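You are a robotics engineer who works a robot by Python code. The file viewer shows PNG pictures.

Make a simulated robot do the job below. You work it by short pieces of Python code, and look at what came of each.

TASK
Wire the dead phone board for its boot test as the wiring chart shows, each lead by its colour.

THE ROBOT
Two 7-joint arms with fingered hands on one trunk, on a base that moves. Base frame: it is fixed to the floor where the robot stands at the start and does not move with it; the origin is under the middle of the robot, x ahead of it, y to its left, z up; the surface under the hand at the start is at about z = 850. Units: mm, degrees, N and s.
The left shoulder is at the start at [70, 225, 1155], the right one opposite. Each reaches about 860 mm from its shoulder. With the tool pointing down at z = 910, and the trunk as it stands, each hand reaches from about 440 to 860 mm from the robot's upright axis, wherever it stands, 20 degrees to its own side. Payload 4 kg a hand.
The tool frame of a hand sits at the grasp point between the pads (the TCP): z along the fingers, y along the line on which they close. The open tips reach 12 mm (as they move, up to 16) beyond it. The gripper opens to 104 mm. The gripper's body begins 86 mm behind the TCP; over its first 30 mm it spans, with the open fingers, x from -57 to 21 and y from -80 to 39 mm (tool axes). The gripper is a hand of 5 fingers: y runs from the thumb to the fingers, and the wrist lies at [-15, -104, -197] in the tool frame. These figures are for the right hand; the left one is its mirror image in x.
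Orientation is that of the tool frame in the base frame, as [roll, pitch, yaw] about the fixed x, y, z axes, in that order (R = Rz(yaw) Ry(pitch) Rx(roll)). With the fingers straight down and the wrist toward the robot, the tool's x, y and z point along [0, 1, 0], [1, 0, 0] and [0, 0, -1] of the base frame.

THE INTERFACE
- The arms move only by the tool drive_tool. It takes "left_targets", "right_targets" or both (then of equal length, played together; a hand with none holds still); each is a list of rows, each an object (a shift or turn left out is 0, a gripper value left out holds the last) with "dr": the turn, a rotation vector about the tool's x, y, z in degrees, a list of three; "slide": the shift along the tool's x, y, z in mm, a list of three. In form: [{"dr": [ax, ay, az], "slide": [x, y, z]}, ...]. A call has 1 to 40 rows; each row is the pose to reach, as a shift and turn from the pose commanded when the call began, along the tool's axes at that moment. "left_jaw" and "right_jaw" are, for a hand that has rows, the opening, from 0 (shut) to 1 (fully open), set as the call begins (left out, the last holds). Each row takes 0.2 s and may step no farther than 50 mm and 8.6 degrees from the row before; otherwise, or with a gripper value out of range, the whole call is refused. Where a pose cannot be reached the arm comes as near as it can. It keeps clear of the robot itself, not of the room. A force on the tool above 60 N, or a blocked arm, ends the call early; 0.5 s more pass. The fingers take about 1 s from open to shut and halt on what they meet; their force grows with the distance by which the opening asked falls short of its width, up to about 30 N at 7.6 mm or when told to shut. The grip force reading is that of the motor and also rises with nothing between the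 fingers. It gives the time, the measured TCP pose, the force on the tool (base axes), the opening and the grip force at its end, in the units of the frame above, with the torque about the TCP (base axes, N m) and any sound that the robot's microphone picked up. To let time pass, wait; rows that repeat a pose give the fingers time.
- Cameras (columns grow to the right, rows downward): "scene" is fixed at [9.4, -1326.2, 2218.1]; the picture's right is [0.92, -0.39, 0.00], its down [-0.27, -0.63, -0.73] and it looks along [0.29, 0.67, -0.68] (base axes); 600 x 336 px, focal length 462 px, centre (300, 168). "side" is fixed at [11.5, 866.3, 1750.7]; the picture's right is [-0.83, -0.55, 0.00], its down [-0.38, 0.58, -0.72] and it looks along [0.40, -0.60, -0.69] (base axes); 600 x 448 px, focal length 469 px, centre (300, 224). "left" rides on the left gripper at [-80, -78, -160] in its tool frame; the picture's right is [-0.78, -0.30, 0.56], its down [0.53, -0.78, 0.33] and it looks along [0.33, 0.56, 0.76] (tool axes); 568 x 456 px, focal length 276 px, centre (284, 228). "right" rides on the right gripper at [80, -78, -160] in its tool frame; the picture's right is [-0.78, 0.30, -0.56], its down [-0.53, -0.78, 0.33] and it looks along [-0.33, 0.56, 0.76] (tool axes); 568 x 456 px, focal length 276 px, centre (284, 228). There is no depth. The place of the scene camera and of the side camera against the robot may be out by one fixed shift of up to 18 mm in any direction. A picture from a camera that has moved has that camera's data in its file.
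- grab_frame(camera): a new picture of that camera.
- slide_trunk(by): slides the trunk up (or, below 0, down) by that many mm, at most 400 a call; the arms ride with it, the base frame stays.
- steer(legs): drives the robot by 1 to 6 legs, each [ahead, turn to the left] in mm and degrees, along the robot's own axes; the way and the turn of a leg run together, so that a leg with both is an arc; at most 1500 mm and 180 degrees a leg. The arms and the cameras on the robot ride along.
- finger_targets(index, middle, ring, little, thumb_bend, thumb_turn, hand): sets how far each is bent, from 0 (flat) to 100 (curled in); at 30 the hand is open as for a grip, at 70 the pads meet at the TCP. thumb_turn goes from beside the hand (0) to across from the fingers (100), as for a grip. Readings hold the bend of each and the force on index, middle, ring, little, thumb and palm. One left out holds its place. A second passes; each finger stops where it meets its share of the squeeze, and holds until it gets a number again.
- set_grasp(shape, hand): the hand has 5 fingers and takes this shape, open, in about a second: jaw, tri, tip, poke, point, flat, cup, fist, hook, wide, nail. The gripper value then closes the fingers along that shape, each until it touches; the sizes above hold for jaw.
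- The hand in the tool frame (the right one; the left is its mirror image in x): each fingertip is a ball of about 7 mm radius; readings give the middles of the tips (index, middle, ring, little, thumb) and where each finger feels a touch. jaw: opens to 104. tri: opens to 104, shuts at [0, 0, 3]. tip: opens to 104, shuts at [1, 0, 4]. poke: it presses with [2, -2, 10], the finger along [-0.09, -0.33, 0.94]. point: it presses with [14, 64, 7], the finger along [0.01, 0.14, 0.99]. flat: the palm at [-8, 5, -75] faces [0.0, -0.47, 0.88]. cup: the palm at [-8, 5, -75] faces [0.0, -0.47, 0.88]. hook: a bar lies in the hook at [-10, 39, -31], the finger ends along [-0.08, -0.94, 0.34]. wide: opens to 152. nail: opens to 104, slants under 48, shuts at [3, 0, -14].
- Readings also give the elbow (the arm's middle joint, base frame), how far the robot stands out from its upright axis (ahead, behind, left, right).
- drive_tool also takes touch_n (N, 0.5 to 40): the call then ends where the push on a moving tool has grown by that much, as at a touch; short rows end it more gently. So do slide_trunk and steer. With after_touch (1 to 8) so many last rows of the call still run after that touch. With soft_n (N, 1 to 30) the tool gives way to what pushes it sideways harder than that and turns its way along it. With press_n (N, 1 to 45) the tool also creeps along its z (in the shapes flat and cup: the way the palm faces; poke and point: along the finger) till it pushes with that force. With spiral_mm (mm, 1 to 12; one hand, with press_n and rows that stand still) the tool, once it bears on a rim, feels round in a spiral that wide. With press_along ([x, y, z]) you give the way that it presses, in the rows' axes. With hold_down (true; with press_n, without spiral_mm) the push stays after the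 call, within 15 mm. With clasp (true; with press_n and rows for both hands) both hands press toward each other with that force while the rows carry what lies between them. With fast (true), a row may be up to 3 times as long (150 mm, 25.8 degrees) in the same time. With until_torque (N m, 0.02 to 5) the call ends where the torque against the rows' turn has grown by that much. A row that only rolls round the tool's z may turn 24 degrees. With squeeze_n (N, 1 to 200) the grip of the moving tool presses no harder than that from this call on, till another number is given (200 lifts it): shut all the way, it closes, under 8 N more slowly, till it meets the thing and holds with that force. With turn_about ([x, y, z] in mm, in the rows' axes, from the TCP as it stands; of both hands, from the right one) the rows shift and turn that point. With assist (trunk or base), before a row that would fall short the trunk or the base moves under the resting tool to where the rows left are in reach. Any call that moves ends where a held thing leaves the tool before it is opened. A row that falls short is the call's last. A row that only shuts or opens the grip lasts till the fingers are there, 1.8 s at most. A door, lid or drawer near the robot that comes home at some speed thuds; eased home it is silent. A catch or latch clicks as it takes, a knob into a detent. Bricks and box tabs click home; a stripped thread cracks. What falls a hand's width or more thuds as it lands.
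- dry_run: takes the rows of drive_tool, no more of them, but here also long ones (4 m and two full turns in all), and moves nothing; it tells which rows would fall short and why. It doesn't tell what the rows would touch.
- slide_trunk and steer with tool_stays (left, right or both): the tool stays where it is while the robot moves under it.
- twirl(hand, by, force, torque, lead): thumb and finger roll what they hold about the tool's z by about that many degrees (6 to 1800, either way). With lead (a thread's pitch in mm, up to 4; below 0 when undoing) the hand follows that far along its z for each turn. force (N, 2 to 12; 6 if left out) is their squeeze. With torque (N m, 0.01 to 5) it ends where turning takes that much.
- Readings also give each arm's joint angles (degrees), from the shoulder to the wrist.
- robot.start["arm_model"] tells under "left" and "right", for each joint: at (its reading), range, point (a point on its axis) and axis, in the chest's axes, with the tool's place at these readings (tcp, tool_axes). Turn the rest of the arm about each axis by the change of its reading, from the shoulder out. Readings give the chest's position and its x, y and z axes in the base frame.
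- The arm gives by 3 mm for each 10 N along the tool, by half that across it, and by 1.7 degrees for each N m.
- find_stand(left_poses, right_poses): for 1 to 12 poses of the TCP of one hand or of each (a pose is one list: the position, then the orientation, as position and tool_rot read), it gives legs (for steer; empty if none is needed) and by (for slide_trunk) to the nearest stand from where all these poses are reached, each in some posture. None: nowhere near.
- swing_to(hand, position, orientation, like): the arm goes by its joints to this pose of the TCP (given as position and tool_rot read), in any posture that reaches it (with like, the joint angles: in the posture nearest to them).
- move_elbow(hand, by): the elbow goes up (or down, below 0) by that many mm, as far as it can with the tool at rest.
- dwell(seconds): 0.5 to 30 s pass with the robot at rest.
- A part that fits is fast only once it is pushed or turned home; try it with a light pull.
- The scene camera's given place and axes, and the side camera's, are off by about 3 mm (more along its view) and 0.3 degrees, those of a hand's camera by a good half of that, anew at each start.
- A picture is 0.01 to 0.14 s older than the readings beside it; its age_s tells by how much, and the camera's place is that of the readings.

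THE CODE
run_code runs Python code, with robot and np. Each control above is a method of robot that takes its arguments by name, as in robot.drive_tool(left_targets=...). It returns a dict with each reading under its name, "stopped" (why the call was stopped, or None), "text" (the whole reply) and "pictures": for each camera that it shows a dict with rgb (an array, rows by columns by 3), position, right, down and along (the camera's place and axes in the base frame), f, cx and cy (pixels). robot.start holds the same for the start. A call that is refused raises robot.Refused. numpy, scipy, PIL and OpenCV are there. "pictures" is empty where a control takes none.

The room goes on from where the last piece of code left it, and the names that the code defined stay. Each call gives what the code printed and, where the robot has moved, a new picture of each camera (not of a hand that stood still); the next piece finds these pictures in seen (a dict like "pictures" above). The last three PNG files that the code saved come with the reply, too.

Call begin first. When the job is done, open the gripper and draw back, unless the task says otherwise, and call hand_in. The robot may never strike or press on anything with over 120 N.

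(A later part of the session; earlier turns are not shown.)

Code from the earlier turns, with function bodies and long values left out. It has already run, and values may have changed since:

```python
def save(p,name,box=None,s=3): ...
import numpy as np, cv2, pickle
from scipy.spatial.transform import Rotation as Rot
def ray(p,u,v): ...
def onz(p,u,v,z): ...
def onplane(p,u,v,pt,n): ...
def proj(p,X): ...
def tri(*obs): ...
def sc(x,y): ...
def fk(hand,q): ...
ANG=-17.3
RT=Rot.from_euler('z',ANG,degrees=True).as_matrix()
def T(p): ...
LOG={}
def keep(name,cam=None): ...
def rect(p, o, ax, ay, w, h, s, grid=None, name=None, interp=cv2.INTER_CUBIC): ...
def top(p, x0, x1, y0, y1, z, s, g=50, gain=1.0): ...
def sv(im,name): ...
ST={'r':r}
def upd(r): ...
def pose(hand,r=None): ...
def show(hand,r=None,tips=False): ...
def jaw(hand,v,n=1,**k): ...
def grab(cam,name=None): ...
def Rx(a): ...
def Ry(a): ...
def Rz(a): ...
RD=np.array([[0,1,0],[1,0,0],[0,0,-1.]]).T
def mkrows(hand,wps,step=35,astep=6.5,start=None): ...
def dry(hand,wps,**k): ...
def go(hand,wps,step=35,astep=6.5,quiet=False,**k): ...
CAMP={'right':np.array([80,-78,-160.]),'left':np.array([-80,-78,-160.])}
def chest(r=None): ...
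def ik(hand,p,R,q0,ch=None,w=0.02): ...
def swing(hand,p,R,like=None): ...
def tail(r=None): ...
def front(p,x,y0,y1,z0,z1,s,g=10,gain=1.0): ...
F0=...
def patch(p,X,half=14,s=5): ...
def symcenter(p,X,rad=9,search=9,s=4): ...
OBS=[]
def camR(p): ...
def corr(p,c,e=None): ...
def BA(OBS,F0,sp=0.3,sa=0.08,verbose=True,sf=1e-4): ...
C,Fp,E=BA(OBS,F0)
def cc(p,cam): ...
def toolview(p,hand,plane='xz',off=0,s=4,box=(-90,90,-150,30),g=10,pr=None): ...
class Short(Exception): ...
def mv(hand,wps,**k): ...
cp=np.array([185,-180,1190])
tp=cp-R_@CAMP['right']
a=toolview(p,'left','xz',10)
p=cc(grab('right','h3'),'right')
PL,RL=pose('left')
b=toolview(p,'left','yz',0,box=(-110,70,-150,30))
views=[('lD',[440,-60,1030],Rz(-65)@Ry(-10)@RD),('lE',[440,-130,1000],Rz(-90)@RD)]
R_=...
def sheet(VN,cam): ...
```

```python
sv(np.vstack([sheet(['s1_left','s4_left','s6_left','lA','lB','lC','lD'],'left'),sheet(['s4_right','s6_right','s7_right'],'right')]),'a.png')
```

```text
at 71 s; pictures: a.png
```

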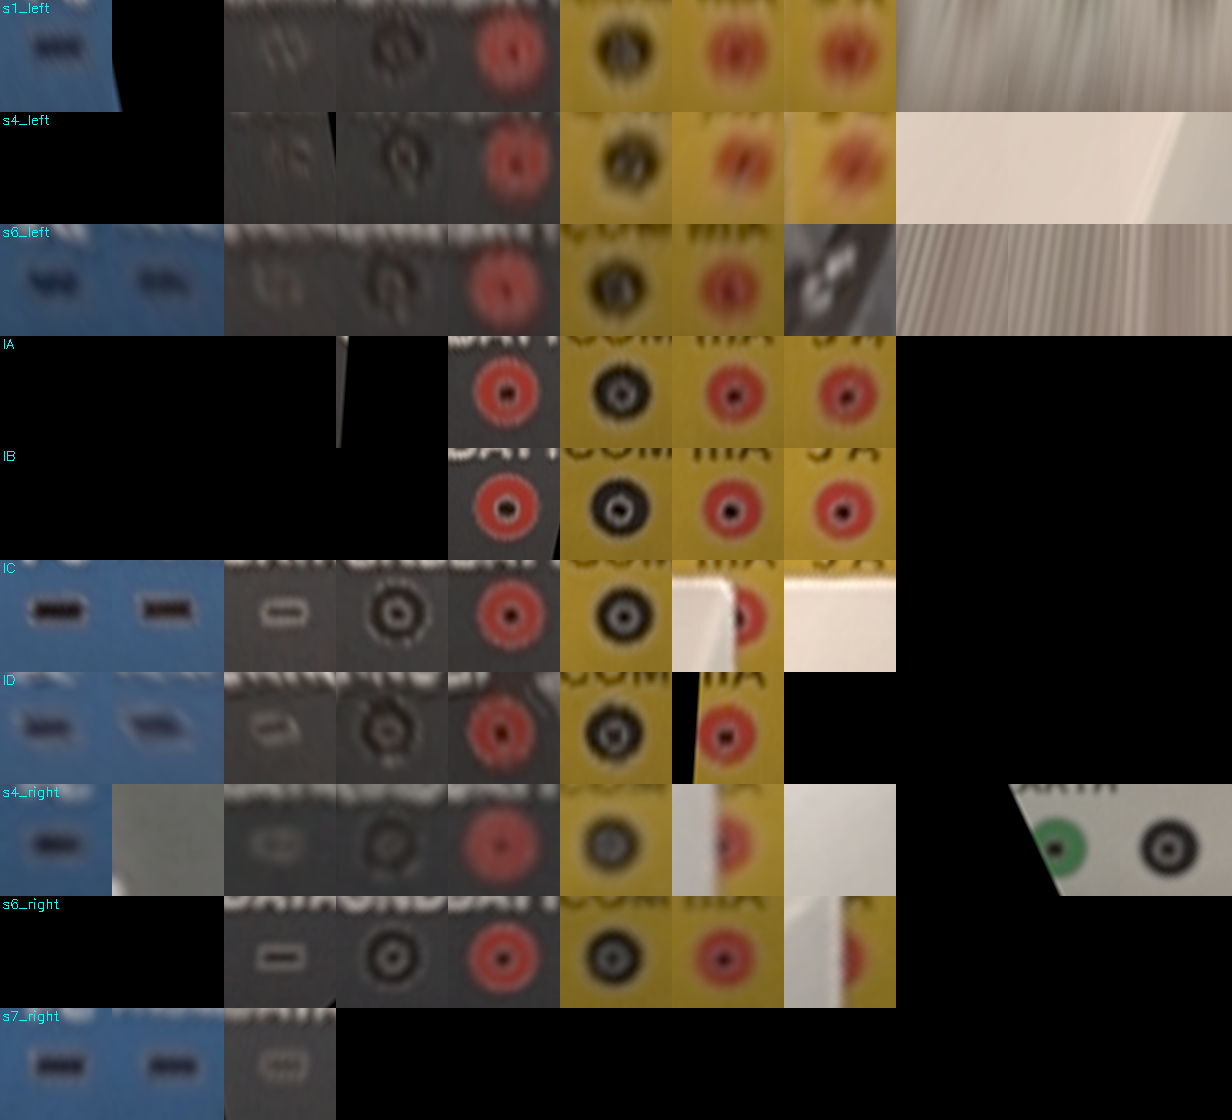

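```python
def addobs(n,cam,fs,search=5):
    p=cc(LOG[n],cam)
    for f in fs:
        uv,v,Xn=symcenter(p,F0[f],search=search)
        if v>0.7: OBS.append((n,cam,f,uv))
        print(n,f,round(v,2),Xn-F0[f],end=' | ')
    print()
for n,fs in {'s1_left':['BATT','COM','mA','A5','PC'],'s4_left':['BATT','COM','mA'],'s6_left':['PC','BATT','COM','mA'],'lA':['BATT','COM','mA','A5'],'lB':['BATT','COM','mA','A5'],'lC':['PC','PHONE','DATA','GND','BATT','COM'],'lD':['PC','BATT','COM']}.items(): addobs(n,'left',fs)
for n,fs in {'s4_right':['PC','BATT','COM','minus'],'s6_right':['DATA','GND','BATT','COM','mA'],'s7_right':['PC','PHONE']}.items(): addobs(n,'right',fs)
C,Fp,E=BA(OBS,F0); CAL=dict(C)
for f in Fp: F0[f]=Fp[f].copy()
def cv_(n,cam): return corr(LOG[n],CAL[cam],E.get(n))
sv(np.hstack([top(cv_('lA','left'),400,620,-20,230,z,2.2,10) for z in (977,932)]),'a.png')
sv(np.hstack([top(cv_('s5_left','left'),400,620,-20,230,z,2.2,10) for z in (977,932)]),'b.png')
```

```text
s1_left BATT 0.77 [ 0.  -1.6  1.6] | s1_left COM 0.93 [ 0.  -2.   1.3] | s1_left mA 0.89 [ 0.  -2.3  0.8] | s1_left A5 0.89 [ 0.  -2.   0.3] | s1_left PC 0.9 [ 0.  -0.5  2.2] | 
s4_left BATT 0.76 [ 0.  -3.2  2. ] | s4_left COM 0.9 [ 0.  -3.8  1.5] | s4_left mA 0.84 [ 0.  -4.   1.1] | 
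s6_left PC 0.85 [ 0.   0.5 -0.9] | s6_left BATT 0.8 [ 0.  -0.  -1.7] | s6_left COM 0.9 [ 0.  -0.3 -2. ] | s6_left mA 0.84 [ 0.  -0.3 -2.5] | 
lA BATT 0.81 [ 0.  -0.6  0.1] | lA COM 0.94 [ 0.  -1.4 -0.2] | lA mA 0.88 [ 0.  -1.6 -0.7] | lA A5 0.86 [ 0.  -1.8 -1. ] | 
lB BATT 0.82 [ 0.  -0.6 -0.8] | lB COM 0.91 [ 0.  -0.9 -1.1] | lB mA 0.82 [ 0.  -0.9 -1.6] | lB A5 0.88 [ 0.  -0.8 -1.8] | 
lC PC 0.95 [ 0.  -0.4  1.3] | lC PHONE 0.95 [0.  0.3 1.7] | lC DATA 0.93 [ 0. -1.  1.] | lC GND 0.81 [ 0.  -1.3  0.8] | lC BATT 0.84 [ 0.  -1.7  0.4] | lC COM 0.96 [ 0.  -2.1  0.1] | 
lD PC 0.9 [0.  2.2 0.1] | lD BATT 0.77 [ 0.   0.8 -0.9] | lD COM 0.93 [ 0.   0.5 -1.3] | 
s4_right PC 0.89 [ 0.   0.  -1.1] | s4_right BATT 0.71 [ 0.   0.8 -1. ] | s4_right COM 0.94 [ 0.   1.2 -1.2] | s4_right minus 0.98 [ 0.   1.8 -2. ] | 
s6_right DATA 0.86 [ 0.  -0.2 -1.2] | s6_right GND 0.83 [ 0.  -0.1 -1.3] | s6_right BATT 0.81 [ 0.   0.2 -1.4] | s6_right COM 0.94 [ 0.   0.6 -1.3] | s6_right mA 0.86 [ 0.   0.9 -1.7] | 
s7_right PC 0.92 [ 0.  -1.1 -0.4] | s7_right PHONE 0.93 [ 0.  -1.1 -0.5] | 
chi2 65.3 nobs 162 px rms 0.06
right [-0.358, -0.0, 3.292, 0.289, -0.253, -0.039, 0.0] [0.76, 0.68, 0.46, 0.07, 0.06, 0.06, 0.0]
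left [-0.788, -0.963, 0.176, -0.026, -0.035, 0.146, 0.0] [0.75, 0.85, 0.6, 0.1, 0.09, 0.08, 0.0]
A5 [516.8  99.3 889.7] [0.8 0.7 1.4]
BATT [517.7 -67.6 889.2] [0.5 0.5 0.8]
COM [517.4  15.4 889.3] [0.5 0.5 0.9]
DATA [ 517.6 -154.6  889.1] [0.6 0.5 0.9]
GND [ 517.4 -109.6  889.3] [0.6 0.5 0.8]
PC [ 518.  -248.7  888.8] [0.5 0.5 0.9]
PHONE [ 518.2 -296.8  888.7] [0.6 0.5 0.9]
earth [272.1  98.9 894.5] [0.9 0.6 1. ]
mA [517.   57.3 889.5] [0.6 0.5 0.9]
minus [272.3  57.  894.4] [0.7 0.5 1. ]
plus [272.  140.8 894.5] [1.1 0.7 1.1]
lA [-0.15, -0.02, 0.19, -0.02, 0.01, -0.01]
lB [0.21, -0.24, -0.07, -0.07, -0.05, -0.05]
lC [-0.19, 0.21, -0.21, 0.12, 0.12, 0.0]
lD [-0.03, -0.21, -0.0, -0.06, 0.01, -0.07]
s1_left [-0.06, 0.08, -0.05, 0.03, 0.05, 0.04]
s1_right [0.1, 0.04, 0.13, 0.03, -0.12, 0.03]
s2_right [-0.09, 0.13, 0.05, 0.07, 0.01, 0.09]
s3_right [-0.06, 0.02, -0.09, -0.01, 0.07, 0.02]
s4_left [-0.02, 0.25, 0.02, 0.12, 0.01, 0.07]
s4_right [0.37, -0.16, 0.04, 0.01, -0.03, -0.09]
s6_left [0.03, -0.05, 0.09, -0.05, -0.04, -0.01]
s6_right [0.07, -0.12, -0.01, -0.05, -0.02, -0.07]
s7_right [0.01, 0.13, 0.03, 0.06, -0.02, 0.06]
v1 [0.1, 0.1, -0.1, 0.03, 0.01, 0.02]
vA [-0.0, -0.42, -0.1, -0.07, 0.02, -0.11]
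vB [-0.01, 0.2, 0.0, 0.03, 0.0, 0.05]
vC [-0.01, 0.18, 0.14, 0.0, -0.04, 0.05]
vD [0.01, 0.01, 0.08, -0.01, -0.03, 0.01]
vD2 [-0.25, 0.19, 0.05, 0.04, 0.0, -0.03]
vE [0.12, -0.21, 0.14, -0.02, -0.05, -0.05]
vF [-0.16, -0.08, -0.33, -0.09, 0.13, 0.02]
at 71 s; pictures: a.png, b.png
```

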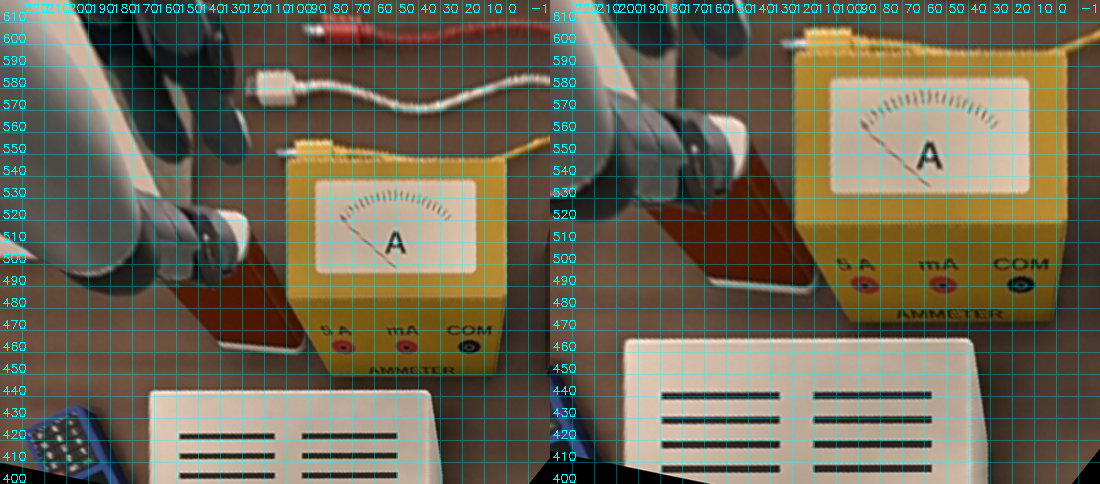

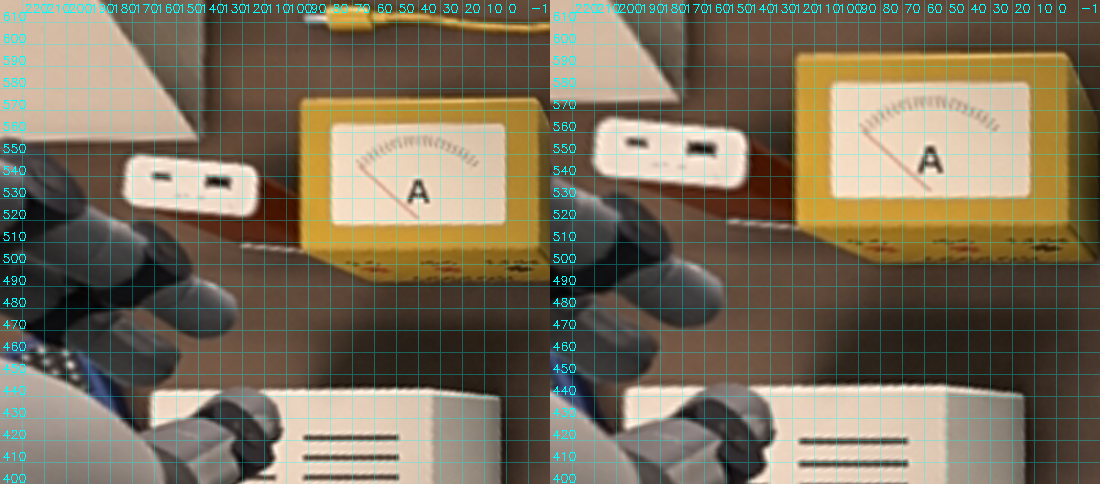

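```python
sd=LOG['s7_side']; sc7=LOG['s7_scene']
print('foot',onz(sd,441,333,0))
for u,v in [(302,340),(302,440),(462,278)]: print([onplane(sd,u,v,[x,0,0],[1,0,0]) for x in (230,250)])
print('scene leg',onplane(sc7,232,300,[240,0,0],[1,0,0]),onplane(sc7,238,335,[240,0,0],[1,0,0]))
print('base rim',onz(sd,445,440,250),onz(sd,540,375,250), 'robot',RT.T@np.r_[ST['r']['robot x, y, heading'][:2],0])
def chAt(x,y,z=1154,h=0): return np.array([x,y,z]),Rz(h)
ql=[80,20,-60,80,40,-80,50]
RB_L=Rz(-90)@RD
for cx,cy,cz in [(-60,-80,1154),(0,-80,1154),(0,-80,1220),(-30,-80,1200)]:
    print(cx,cy,cz)
    for n,p_,R_ in [('pick',[777,108,862],RD),('lift',[700,50,1250],RD),('lay',[400,-150,1200],Rz(-60)@RD),('ins',[480,99,890],Rx(-20)@RB_L),('ins_hi',[480,99,1000],Rx(-20)@RB_L),('pick2',[380,-250,862],RD)]:
        q,e,pts=ik('left',p_,R_,ql,chAt(cx,cy,cz)); print('  ',n,q,round(e,1),'elbow',pts[3],'wrist',pts[5])
print(Rx(-20)@RB_L)
```

```text
foot [ 256.7 -369.2    0. ]
[array([230. , 436.7, 777.7]), array([250. , 420.2, 736.8])]
[array([230. , 434.4, 185. ]), array([250. , 417.8, 119.3])]
[array([ 230. , -311.4,  440.2]), array([ 250. , -359.3,  385.2])]
scene leg [ 240.  -300.3  641.4] [ 240.  -315.1  392.3]
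base rim [-71.9 104.  250. ] [-139.9 -328.5  250. ] robot [-284.3  -83.7    0. ]
-60 -80 1154
   pick [ 79.6   1.1 -58.8   7.2  53.3 -44.2   7.5] 24.7 elbow [ 336.4  134.1 1104.4] wrist [ 643.3  123.6 1057.9]
   lift [114.4  -4.2 -52.2   7.2  50.1 -80.3  10.2] 15.0 elbow [ 303.4  105.1 1300.7] wrist [ 579.    67.2 1438.6]
   lay [ 93.    7.5 -47.2  92.9  79.4 -99.1  21.2] 0.0 elbow [ 337.7  173.4 1184.8] wrist [ 360.7  -52.  1397.2]
   ins [ 42.4  38.1 -29.6  81.  102.7 -84.4 -67.5] 0.1 elbow [202.1 340.6 969.6] wrist [ 495.   264.6 1039.6]
   ins_hi [ 51.2  36.2 -23.1  84.8 102.4 -93.7 -54.4] 0.1 elbow [232.5 333.4 998.5] wrist [ 495.   264.6 1149.6]
   pick2 [  60.3   -9.9  -81.4   92.    22.3 -104.3   86.7] 0.0 elbow [290.7  69.  997.3] wrist [ 275.5 -235.  1059.2]
0 -80 1154
   pick [ 71.1  16.2 -60.9  42.7  45.5 -57.6  25.6] 0.0 elbow [ 377.5  220.1 1059.4] wrist [ 672.5  123.  1059.2]
   lift [106.3   9.9 -53.4  44.6  52.4 -96.4  25.9] 0.0 elbow [ 381.   185.7 1257.8] wrist [ 595.5   65.  1447.2]
   lay [  94.1    8.2  -47.2  103.6   82.7 -100.8   32.2] 0.0 elbow [ 396.6  177.7 1191.3] wrist [ 360.8  -52.  1397.2]
   ins [ 32.8  45.2 -26.5  96.5 105.  -79.9 -62.7] 0.1 elbow [214.1 373.  963. ] wrist [ 495.   264.6 1039.6]
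   ins_hi [ 42.4  42.3 -19.  100.1 105.8 -90.6 -48.1] 0.0 elbow [251.4 362.3 983.5] wrist [ 495.   264.6 1149.6]
   pick2 [  57.5  -11.6  -84.7  100.    20.9 -112.    92.6] 0.0 elbow [340.   59.4 984.1] wrist [ 275.5 -235.  1059.2]
0 -80 1220
   pick [ 67.3  12.3 -61.4  33.6  44.9 -48.9  23.2] 0.0 elbow [ 374.4  198.3 1103.3] wrist [ 672.5  123.  1059.2]
   lift [ 97.4  15.4 -54.8  58.4  52.1 -94.9  32.2] 0.0 elbow [ 388.1  217.  1273. ] wrist [ 595.5   65.  1447.2]
   lay [ 87.   11.8 -52.5 111.5  78.  -95.6  33.7] 0.0 elbow [ 396.2  197.2 1215.2] wrist [ 360.8  -52.  1397.2]
   ins [ 27.5  42.2 -27.2  91.  101.9 -77.7 -71.1] 0.1 elbow [ 201.3  360.  1006.1] wrist [ 495.   264.6 1039.6]
   ins_hi [ 33.6  39.8 -17.   98.8 100.8 -89.2 -55.6] 0.0 elbow [ 228.2  351.7 1016.4] wrist [ 495.   264.6 1149.6]
   pick2 [  50.4   -9.7  -88.7   95.2   13.6 -104.9   92.3] 0.0 elbow [ 317.9   69.5 1015.2] wrist [ 275.5 -235.  1059.2]
-30 -80 1200
   pick [ 75.4   1.  -56.9   7.4  51.  -42.    7.7] 6.5 elbow [ 362.   134.2 1127.2] wrist [ 664.9  123.2 1059.3]
   lift [102.5   8.7 -54.4  41.   50.9 -90.2  24.4] 0.0 elbow [ 358.1  178.9 1282.4] wrist [ 595.5   65.  1447.2]
   lay [ 88.4  10.6 -50.7 104.2  78.3 -96.3  27.9] 0.0 elbow [ 367.2  190.7 1203.5] wrist [ 360.8  -52.  1397.2]
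   ins [ 33.8  39.5 -28.   85.5 101.5 -81.  -70.5] 0.1 elbow [199.3 347.9 993.5] wrist [ 495.   264.6 1039.6]
   ins_hi [ 41.   38.  -20.   92.  101.1 -90.9 -56. ] 0.0 elbow [ 227.3  342.7 1012.9] wrist [ 495.   264.6 1149.6]
   pick2 [  54.1   -9.5  -85.8   93.2   16.8 -103.4   89.7] 0.0 elbow [ 301.5   70.9 1012.2] wrist [ 275.5 -235.  1059.2]
[[ 1.   0.   0. ]
 [ 0.  -0.9 -0.3]
 [-0.   0.3 -0.9]]
at 71 s; pictures: none, as the robot has not moved
```

```python
mv('left',[([390,60,1050],RD)])
upd(robot.slide_trunk(by=50))
upd(robot.steer(legs=[[290,0]])); tail()
def base():
    x,y,h=ST['r']['robot x, y, heading']; b=RT.T@np.array([x,y,0]); return np.array([b[0],b[1],h-ANG])
print(base(),chest()[0]); show('left'); show('right')
```

```text
left t 73.6 pos [ 388.9   59.5 1049.5] x [-0.007, 1.0, -0.003] z [0.0, -0.003, -1.0] F [-0.1 -0.4  1.2] gap 12.0 grip 0.1 stop None
   q [89.9, 31.7, -75.7, 82.5, 59.7, -80.0, 50.0] elbow [  80.5  294.4 1171.6]
   err [-1.1 -0.5 -0.5] [-0.2 -0.   0.4]

[  8.3 -87.2   0.3] [  13.9  -88.  1216.5]
left t 76.7 pos [ 684.3   61.3 1096.8] x [-0.007, 1.0, 0.002] z [-0.005, 0.002, -1.0] F [ 0.9  0.4 -1. ] gap 12.0 grip 0.0 stop None
   q [89.7, 31.6, -75.4, 82.4, 59.6, -80.1, 49.7] elbow [ 368.6  292.4 1221.4]
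right t 76.7 pos [ 625.5 -397.1 1197.2] x [-0.003, 1.0, 0.0] z [0.502, 0.002, -0.865] F [-0.1 -0.3  0. ] gap 27.1 grip 0.1 stop None
   q [90.6, 69.4, -71.7, 114.7, 48.0, -60.2, 52.8] elbow [ 213.4 -617.  1224.1]
at 77 s; pictures: scene, right, left, side
```

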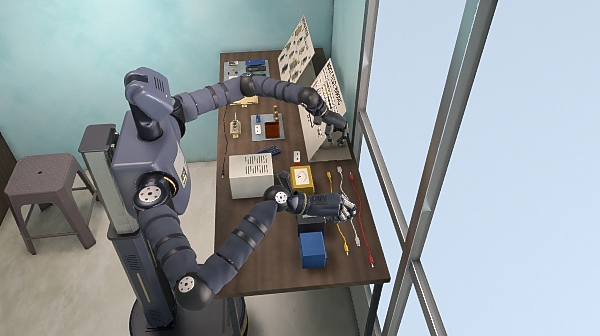

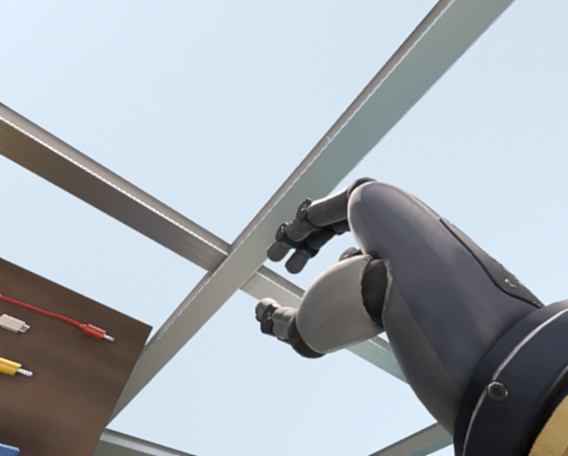

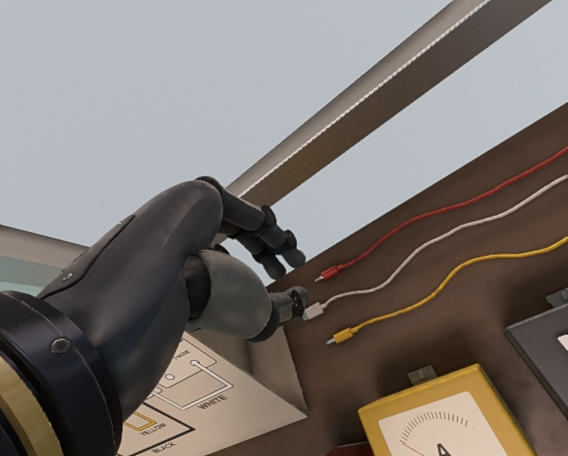

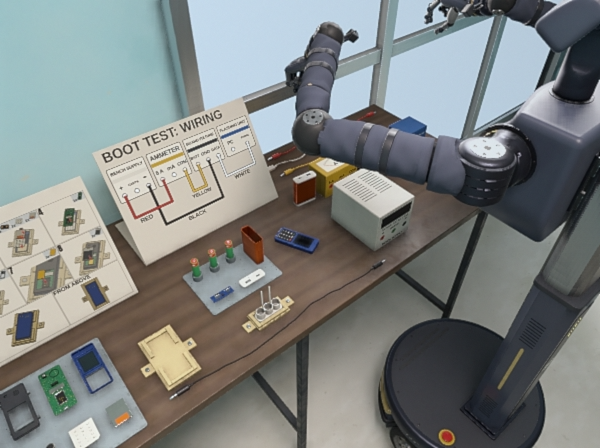

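```python
keep('s8')
jaw('left',0.3)
mv('left',[([740,130,960],RD)]); grab('left','p1')
mv('left',[([772,125,900],RD)]); grab('left','p2')
sv(np.hstack([top(cv_(n,'left'),660,810,40,200,859,4.5,10,1.3) for n in ('p1','p2')]),'a.png')
save(LOG['p2'],'b.png',(230,200,480,456),4)
```

```text
left t 79.1 pos [740.5 128.9 958.6] x [0.003, 1.0, 0.0] z [-0.005, 0.0, -1.0] F [-0.9  0.1 -0.4] gap 30.5 grip 0.0 stop None
   q [77.7, 31.5, -78.1, 64.8, 56.9, -59.8, 37.6] elbow [ 362.2  295.1 1155.2]
   err [ 0.5 -1.1 -1.4] [ 0.   0.3 -0.2]
left t 79.9 pos [772.2 125.2 900.9] x [-0.005, 1.0, 0.0] z [0.005, 0.0, -1.0] F [ 0.   0.  -0.4] gap 30.5 grip 0.0 stop None
   q [73.7, 23.0, -77.6, 48.3, 56.2, -51.2, 32.0] elbow [ 379.4  249.5 1132.8]
   err [0.2 0.2 0.9] [ 0.  -0.3  0.3]
at 80 s; pictures: scene, right, left, side, a.png, b.png
```

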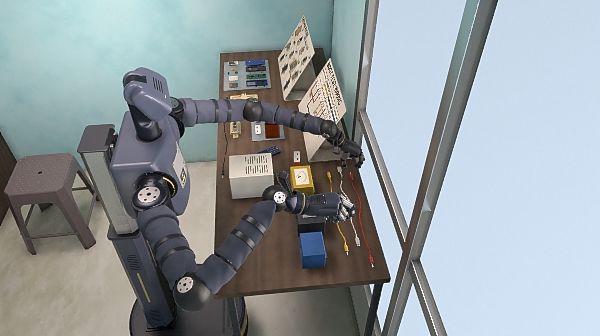

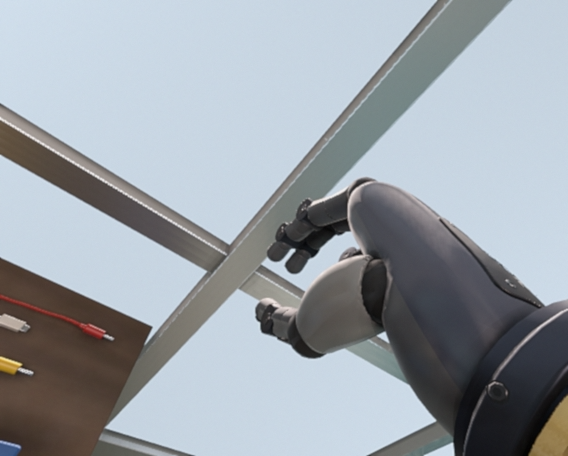

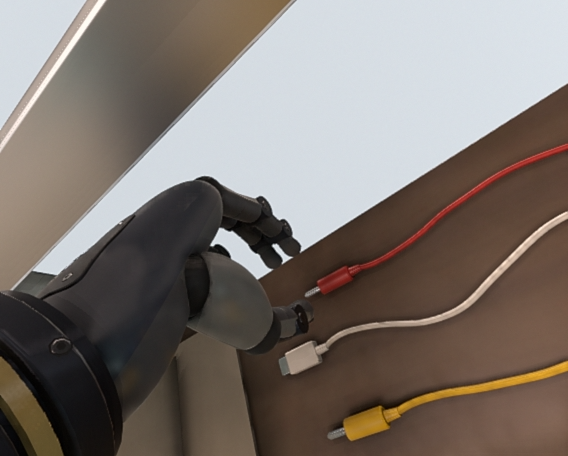

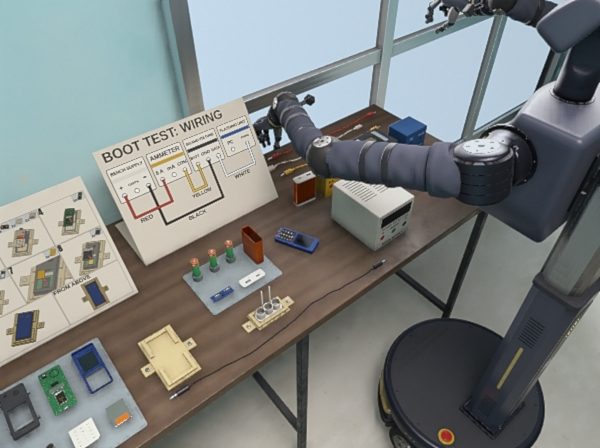

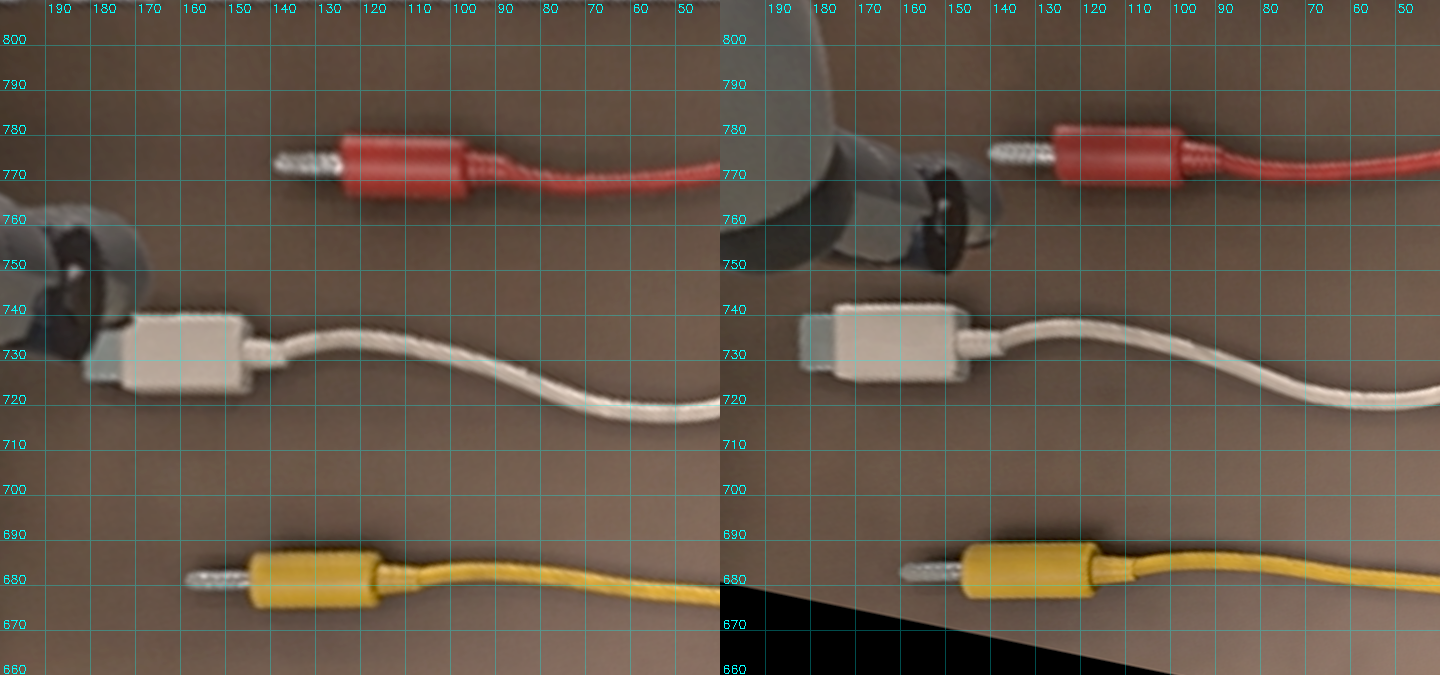

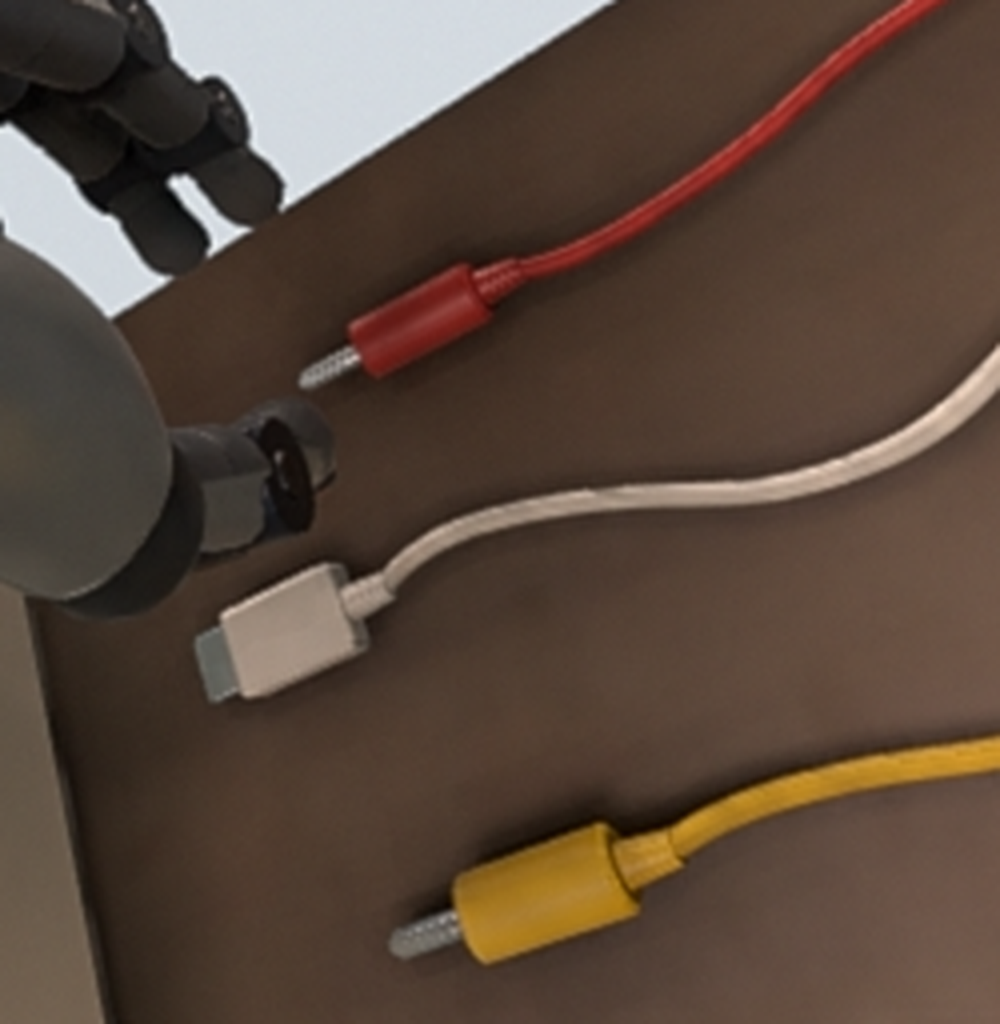

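```python
def rd():
    return upd(robot.dwell(seconds=0.5))
def camtool(p,hand,r=None):
    P_,R_=pose(hand,r); return R_.T@(p['position']-P_), np.round(R_.T@camR(p),4)
print(camtool(LOG['p2'],'left')[0])
rd(); show('left'); grab('left','p3'); print(camtool(LOG['p3'],'left'), LOG['p3']['position'],LOG['p2']['position'],LOG['p3']['along']-LOG['p2']['along'])
upd(robot.set_grasp(shape='tip',hand='left')); jaw('left',0.3)
mv('left',[([760,135,900],RD)]); rd(); show('left',tips=True); grab('left','p4')
sv(np.hstack([top(cv_(n,'left'),660,810,80,200,859,4,10,1.3) for n in ('p2','p3','p4')]),'a.png')
```

```text
[ -78.6  -76.1 -160.7]
left t 80.4 pos [772.4 125.7 900.8] x [-0.007, 1.0, 0.0] z [0.009, 0.0, -1.0] F [-0.9  0.5  0.2] gap 30.5 grip 0.1 stop None
   q [73.7, 23.1, -77.7, 48.4, 56.0, -51.1, 32.2] elbow [ 379.4  249.5 1132.8]
(array([ -78.8,  -75.9, -160.8]), array([[-0.8,  0.5,  0.3],
       [-0.3, -0.8,  0.6],
       [ 0.6,  0.3,  0.8]])) [ 695.6   46.3 1060.9] [ 695.6   46.2 1061.2] [0. 0. 0.]
left t 84.2 pos [759.7 136.1 897.8] x [0.002, 1.0, 0.002] z [-0.002, 0.002, -1.0] F [-0.1  0.1 -0.8] gap 31.8 grip 0.0 stop None
   q [72.9, 26.5, -77.6, 53.4, 55.7, -52.1, 33.2] elbow [ 369.7  269.3 1133.6]
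   err [-0.3  1.1 -2.2] [ 0.1  0.1 -0.1]
left t 84.7 pos [759.7 136.4 897.9] x [0.002, 1.0, 0.002] z [-0.002, 0.002, -1.0] F [-0.4  0.2  0.7] gap 31.8 grip 0.0 stop None
   q [72.9, 26.5, -77.6, 53.4, 55.8, -52.1, 33.1] elbow [ 369.7  269.3 1133.6]
   tips [[-0.6, 22.7, 4.1], [9.6, -3.9, -46.7], [24.5, -7.0, -54.8], [37.3, -9.5, -60.7], [-0.1, -23.4, 2.8]] bend [58.0, 93.0, 95.0, 96.0, 58.0, 100.0] ff [0.0, 0.0, 0.1, 0.0, 0.0, 0.0]
at 85 s; pictures: scene, left, side, a.png
```

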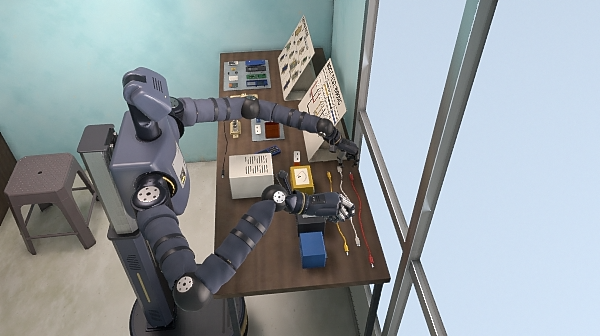

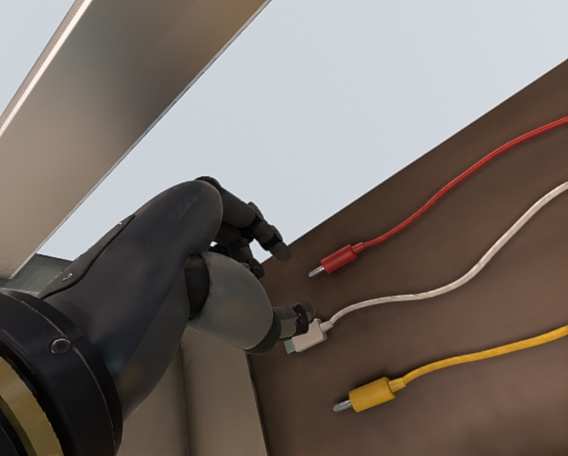

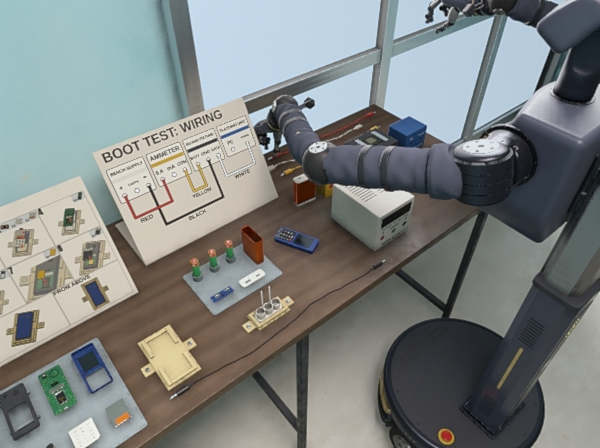

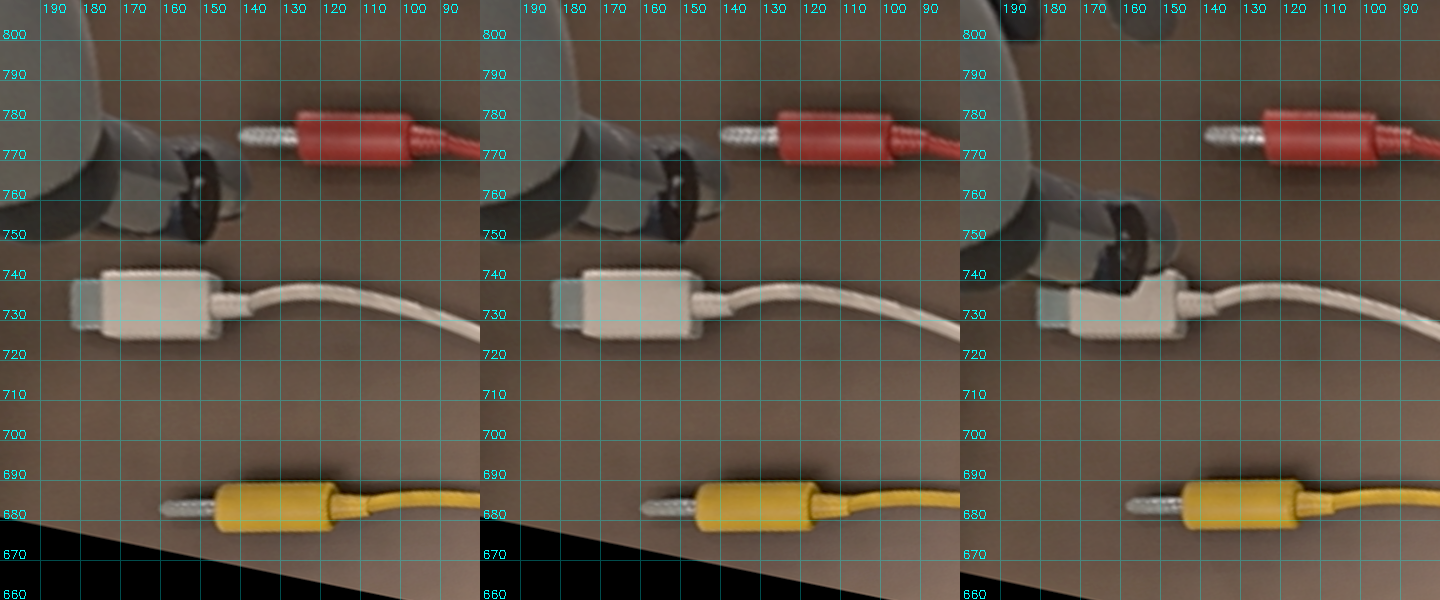

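```python
g=robot.grab_frame(camera='left'); print([k for k in g]); print(g['text'][:300])
NOM={'left':np.array([[-0.776,-0.296,0.557],[0.535,-0.777,0.333],[0.334,0.556,0.761]]).T,'right':np.array([[-0.776,0.296,-0.557],[-0.535,-0.777,0.333],[-0.334,0.556,0.761]]).T}
for h in NOM:
    u,_,vt=np.linalg.svd(NOM[h]); NOM[h]=u@vt
def toolfromcam(p,hand):
    R_=camR(p)@NOM[hand].T; u,_,vt=np.linalg.svd(R_); R_=u@vt
    return p['position']-R_@CAMP[hand],R_
def cmp(hand,p,r=None):
    r=r or ST['r']; P1,R1=pose(hand,r); P2,R2=toolfromcam(p,hand)
    a,B,_=fk(hand,r[hand+'_joint angles']); c,Cc=chest(r); P3=c+Cc@a; R3=Cc@B
    print('read',P1,'cam-read',np.round(P2-P1,2).tolist(),np.round(np.degrees(Rot.from_matrix(R2@R1.T).as_rotvec()),2).tolist(),'fk-read',np.round(P3-P1,2).tolist(),np.round(np.degrees(Rot.from_matrix(R3@R1.T).as_rotvec()),2).tolist())
for i,d in enumerate([[0,0,0],[5,-5,0],[10,-10,0],[15,-10,-5],[15,-15,0],[15,-20,5]]):
    if i: go('left',[(np.array([760,135,900])+d,RD)],quiet=True)
    rd(); p=grab('left','n%d'%i); cmp('left',p)
    im=top(cv_('n%d'%i,'left'),670,700,110,170,859,10,0).astype(float)
    m=(im[...,0]>130)&(im[...,2]<0.5*im[...,0]); m[:,430:]=False
    jj,ii=np.nonzero(m); print('    yellow',round(700-jj.mean()/10,2),round(170-np.percentile(ii,0.5)/10,2))
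```

```text
['stopped', 'text', 'taken', 'pictures']
taken
read [759.7 136.4 898. ] cam-read [2.26, -0.22, 0.97] [-0.11, -0.01, 0.03] fk-read [-0.23, -0.94, 0.5] [-0.09, 0.04, -0.07]
    yellow 683.68 144.3
read [764.5 129.2 901.8] cam-read [-0.03, -0.29, -2.42] [-0.08, 0.08, 0.01] fk-read [-0.35, -1.66, -0.92] [-0.17, 0.04, -0.09]
    yellow 681.35 143.6
read [770.8 124.9 900. ] cam-read [-1.12, -0.74, 0.53] [-0.1, 0.03, 0.0] fk-read [-1.6, 0.79, -0.34] [-0.07, 0.08, -0.05]
    yellow 680.37 143.7
read [774.  123.9 896.2] cam-read [1.36, -0.4, -0.19] [-0.14, 0.07, -0.02] fk-read [-0.18, 0.82, -0.54] [-0.01, 0.04, -0.1]
    yellow 681.97 144.0
read [775.7 121.  898.4] cam-read [0.59, -1.21, 1.49] [-0.03, -0.01, -0.14] fk-read [-0.15, -0.47, 1.11] [0.07, 0.1, -0.07]
    yellow 681.85 144.6
read [774.  113.3 906.4] cam-read [1.2, 0.52, 0.05] [0.03, 0.01, -0.01] fk-read [0.07, 0.78, -0.99] [0.07, 0.07, 0.03]
    yellow 682.05 144.0
at 91 s; pictures: scene, left, side
```

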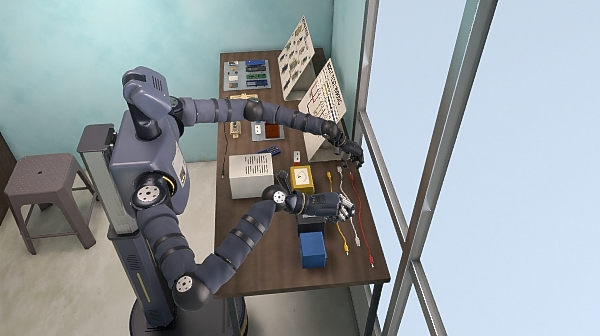

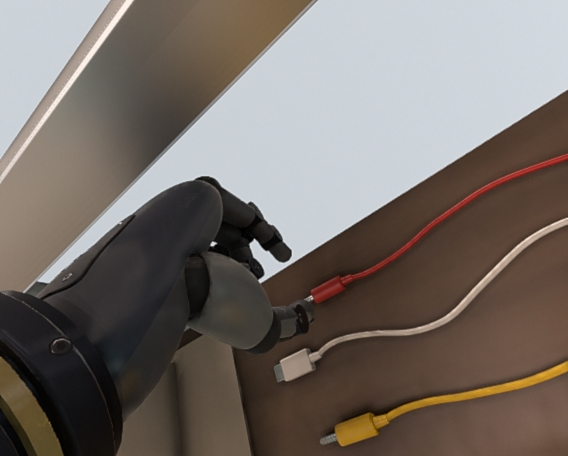

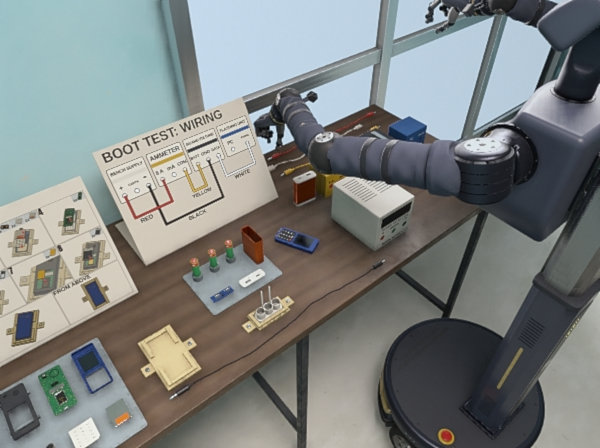

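```python
np.set_printoptions(precision=2,suppress=True)
C,Fp,E=BA(OBS,F0,sp=0.8,sa=0.05,verbose=False); CAL=dict(C)
print(C); 
for f in Fp: F0[f]=Fp[f].copy(); print(f,Fp[f])
def look(hand,name=None,dw=True):
    if dw: rd()
    p=grab(hand); P1,R1=pose(hand); P2,R2=toolfromcam(p,hand)
    Pm=(P1+P2)/2; Rm=R2@Rot.from_rotvec(0.5*Rot.from_matrix(R2.T@R1).as_rotvec()).as_matrix()
    p['position']=Pm+Rm@CAMP[hand]; p['right'],p['down'],p['along']=(Rm@NOM[hand]).T
    if name: LOG[name]=p
    q=cc(p,hand); q['tool']=(Pm,Rm); q['raw']=p
    return q
res=[]
for n in ['p1','p3','n0','n1','n2','n3','n4']:
    im=top(cv_(n,'left'),760,790,85,145,859.3,10,0).astype(float)
    m=(im[...,0]>110)&(im[...,1]<0.55*im[...,0])
    w=m.sum(0); ii=np.nonzero(w>85)[0]; yc=[790-np.nonzero(m[:,i])[0].mean()/10 for i in ii]
    res.append([np.mean(yc),145-ii.min()/10,145-ii.max()/10,np.degrees(np.polyfit(-ii[20:-20]/10,yc[20:-20],1)[0])]); print(n,np.array(res[-1]))
print(np.mean(res,0))
```

```text
{'right': array([-0.22,  0.12,  2.95,  0.26, -0.24, -0.04, -0.  ]), 'left': array([-0.9 , -0.91, -0.11,  0.  , -0.01,  0.19,  0.  ])}
A5 [517.2   99.42 889.11]
BATT [517.56 -67.84 889.01]
COM [517.44  15.26 889.05]
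DATA [ 517.45 -154.9   888.95]
GND [ 517.29 -109.86  889.18]
PC [ 517.75 -249.07  888.7 ]
PHONE [ 517.82 -297.14  888.7 ]
earth [272.12  98.71 894.22]
mA [517.16  57.27 889.22]
minus [272.23  56.78 894.16]
plus [272.13 140.78 894.22]
p1 [773.39 123.3   97.4    1.83]
numpy/_core/fromnumeric.py:3860: RuntimeWarning: Mean of empty slice.
  return _methods._mean(a, axis=axis, dtype=dtype,
numpy/_core/_methods.py:144: RuntimeWarning: invalid value encountered in scalar divide
  ret = ret.dtype.type(ret / rcount)
Traceback (most recent call last):
  File "code28", line 19, in <module>
    res.append([np.mean(yc),145-ii.min()/10,145-ii.max()/10,np.degrees(np.polyfit(-ii[20:-20]/10,yc[20:-20],1)[0])]); print(n,np.array(res[-1]))
                                ~~~~~~^^
ValueError: zero-size array to reduction operation minimum which has no identity
at 91 s; pictures: none, as the robot has not moved
```

```python
Rg=Rz(-1.5)@RD
jaw('left',0.25)
mv('left',[([774.3,105,882],Rg)])
p=look('left','g1'); print(p['tool'][0]); show('left',tips=True)
sv(top(p,740,810,70,150,859.3,8,5,1.4),'a.png')
def rel(hand,d,n=1,dR=None,quiet=False,**k):
    P_,R_=pose(hand); s=R_.T@np.array(d,float)
    dr=np.zeros(3) if dR is None else R_.T@np.array(dR,float)
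    rows=[{'slide':(s*(i+1)/n).tolist(),'dr':(dr*(i+1)/n).tolist()} for i in range(n)]
    r=upd(robot.drive_tool(**{hand+'_targets':rows},**k))
    if not quiet: show(hand)
    return r
```

```text
left t 92.3 pos [775.19 106.54 882.4 ] x [0.024, 1.0, 0.003] z [-0.007, 0.004, -1.0] F [ 0.23  0.28 -1.2 ] gap 26.6 grip 0.1 stop None
   q [72.6, 19.1, -78.2, 43.5, 56.8, -49.0, 29.8] elbow [ 383.25  226.94 1126.8 ]
   err [0.89 1.54 0.4 ] [0.21 0.39 0.1 ]
[774.69 106.04 882.27]
left t 92.8 pos [774.94 106.67 882.5 ] x [0.024, 1.0, 0.003] z [-0.007, 0.004, -1.0] F [ 0.85 -0.05 -0.5 ] gap 26.6 grip 0.1 stop None
   q [72.6, 19.2, -78.2, 43.5, 56.8, -49.0, 29.9] elbow [ 383.25  226.94 1126.8 ]
   tips [[0.2, 19.4, 3.4], [9.0, -3.8, -47.1], [24.8, -6.9, -54.8], [36.5, -7.8, -61.3], [-0.2, -20.3, 3.3]] bend [60.0, 93.0, 95.0, 96.0, 60.0, 100.0] ff [0.1, 0.0, 0.1, 0.0, 0.1, 0.0]
at 93 s; pictures: scene, left, side, a.png
```

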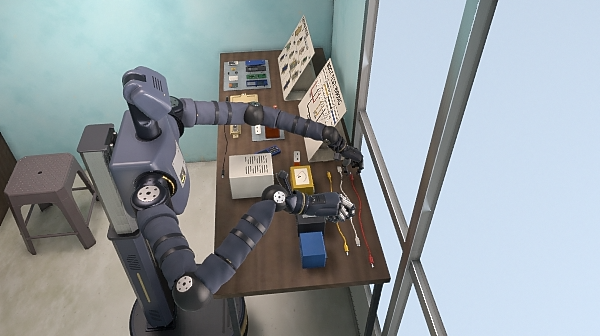

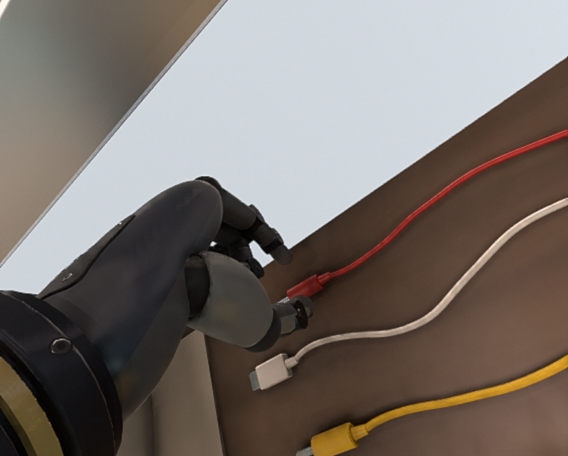

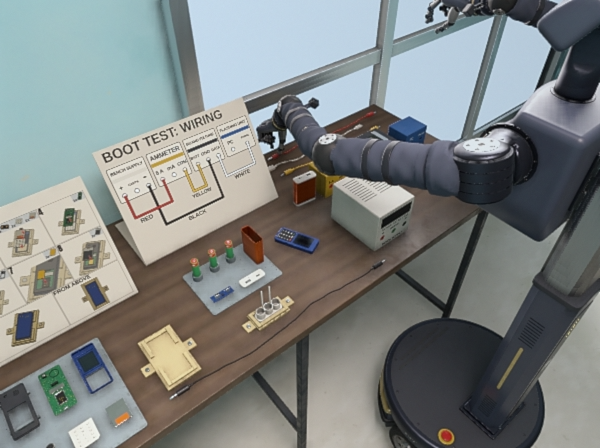

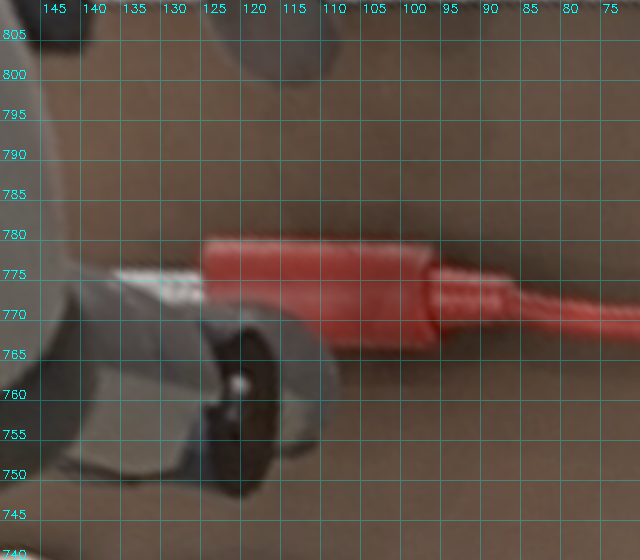

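```python
rel('left',[-1.2,-2.3,-10],1)
r=rel('left',[0,0,-14],10,touch_n=2.0); tail(); rd(); show('left',tips=True)
```

```text
left t 93.5 pos [774.01 103.24 871.3 ] x [0.023, 1.0, 0.003] z [-0.007, 0.004, -1.0] F [ 0.46 -0.48 -0.6 ] gap 26.6 grip 0.1 stop None
   q [71.7, 18.4, -78.2, 42.3, 56.3, -47.8, 29.8] elbow [ 384.02  222.78 1123.2 ]
left t 96.1 pos [773.04 103.67 862.6 ] x [0.023, 1.0, 0.003] z [-0.005, 0.004, -1.0] F [-0.44  0.39  0.8 ] gap 25.2 grip 0.0 stop stopped in row 10 (left hand): the force on the tool changed by as much as was asked; the commanded pose now lies on the row's line, as far along as the tool got
   q [70.9, 17.6, -77.9, 40.7, 56.1, -46.7, 29.2] elbow [ 381.25  219.92 1122.  ]
left joints allow a turn about the tool's z of: [20.0, -40.0]
stopped in row 10 (left hand): the force on the tool changed by as much as was asked; the commanded pose now lies on the row's line, as far along as the tool got
left t 96.6 pos [773.14 103.7  862.6 ] x [0.024, 1.0, 0.003] z [-0.005, 0.004, -1.0] F [-0.2  -0.69  1.9 ] gap 24.6 grip 0.0 stop None
   q [70.9, 17.6, -78.0, 40.7, 56.1, -46.7, 29.2] elbow [ 381.25  219.92 1122.  ]
   tips [[0.8, 18.6, 4.5], [9.0, -3.8, -47.1], [24.8, -6.9, -54.8], [36.5, -7.8, -61.3], [-0.2, -21.1, 3.1]] bend [59.0, 93.0, 95.0, 96.0, 59.0, 100.0] ff [1.8, 0.0, 0.1, 0.0, 0.0, 0.1]
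at 97 s; pictures: scene, left, side
```

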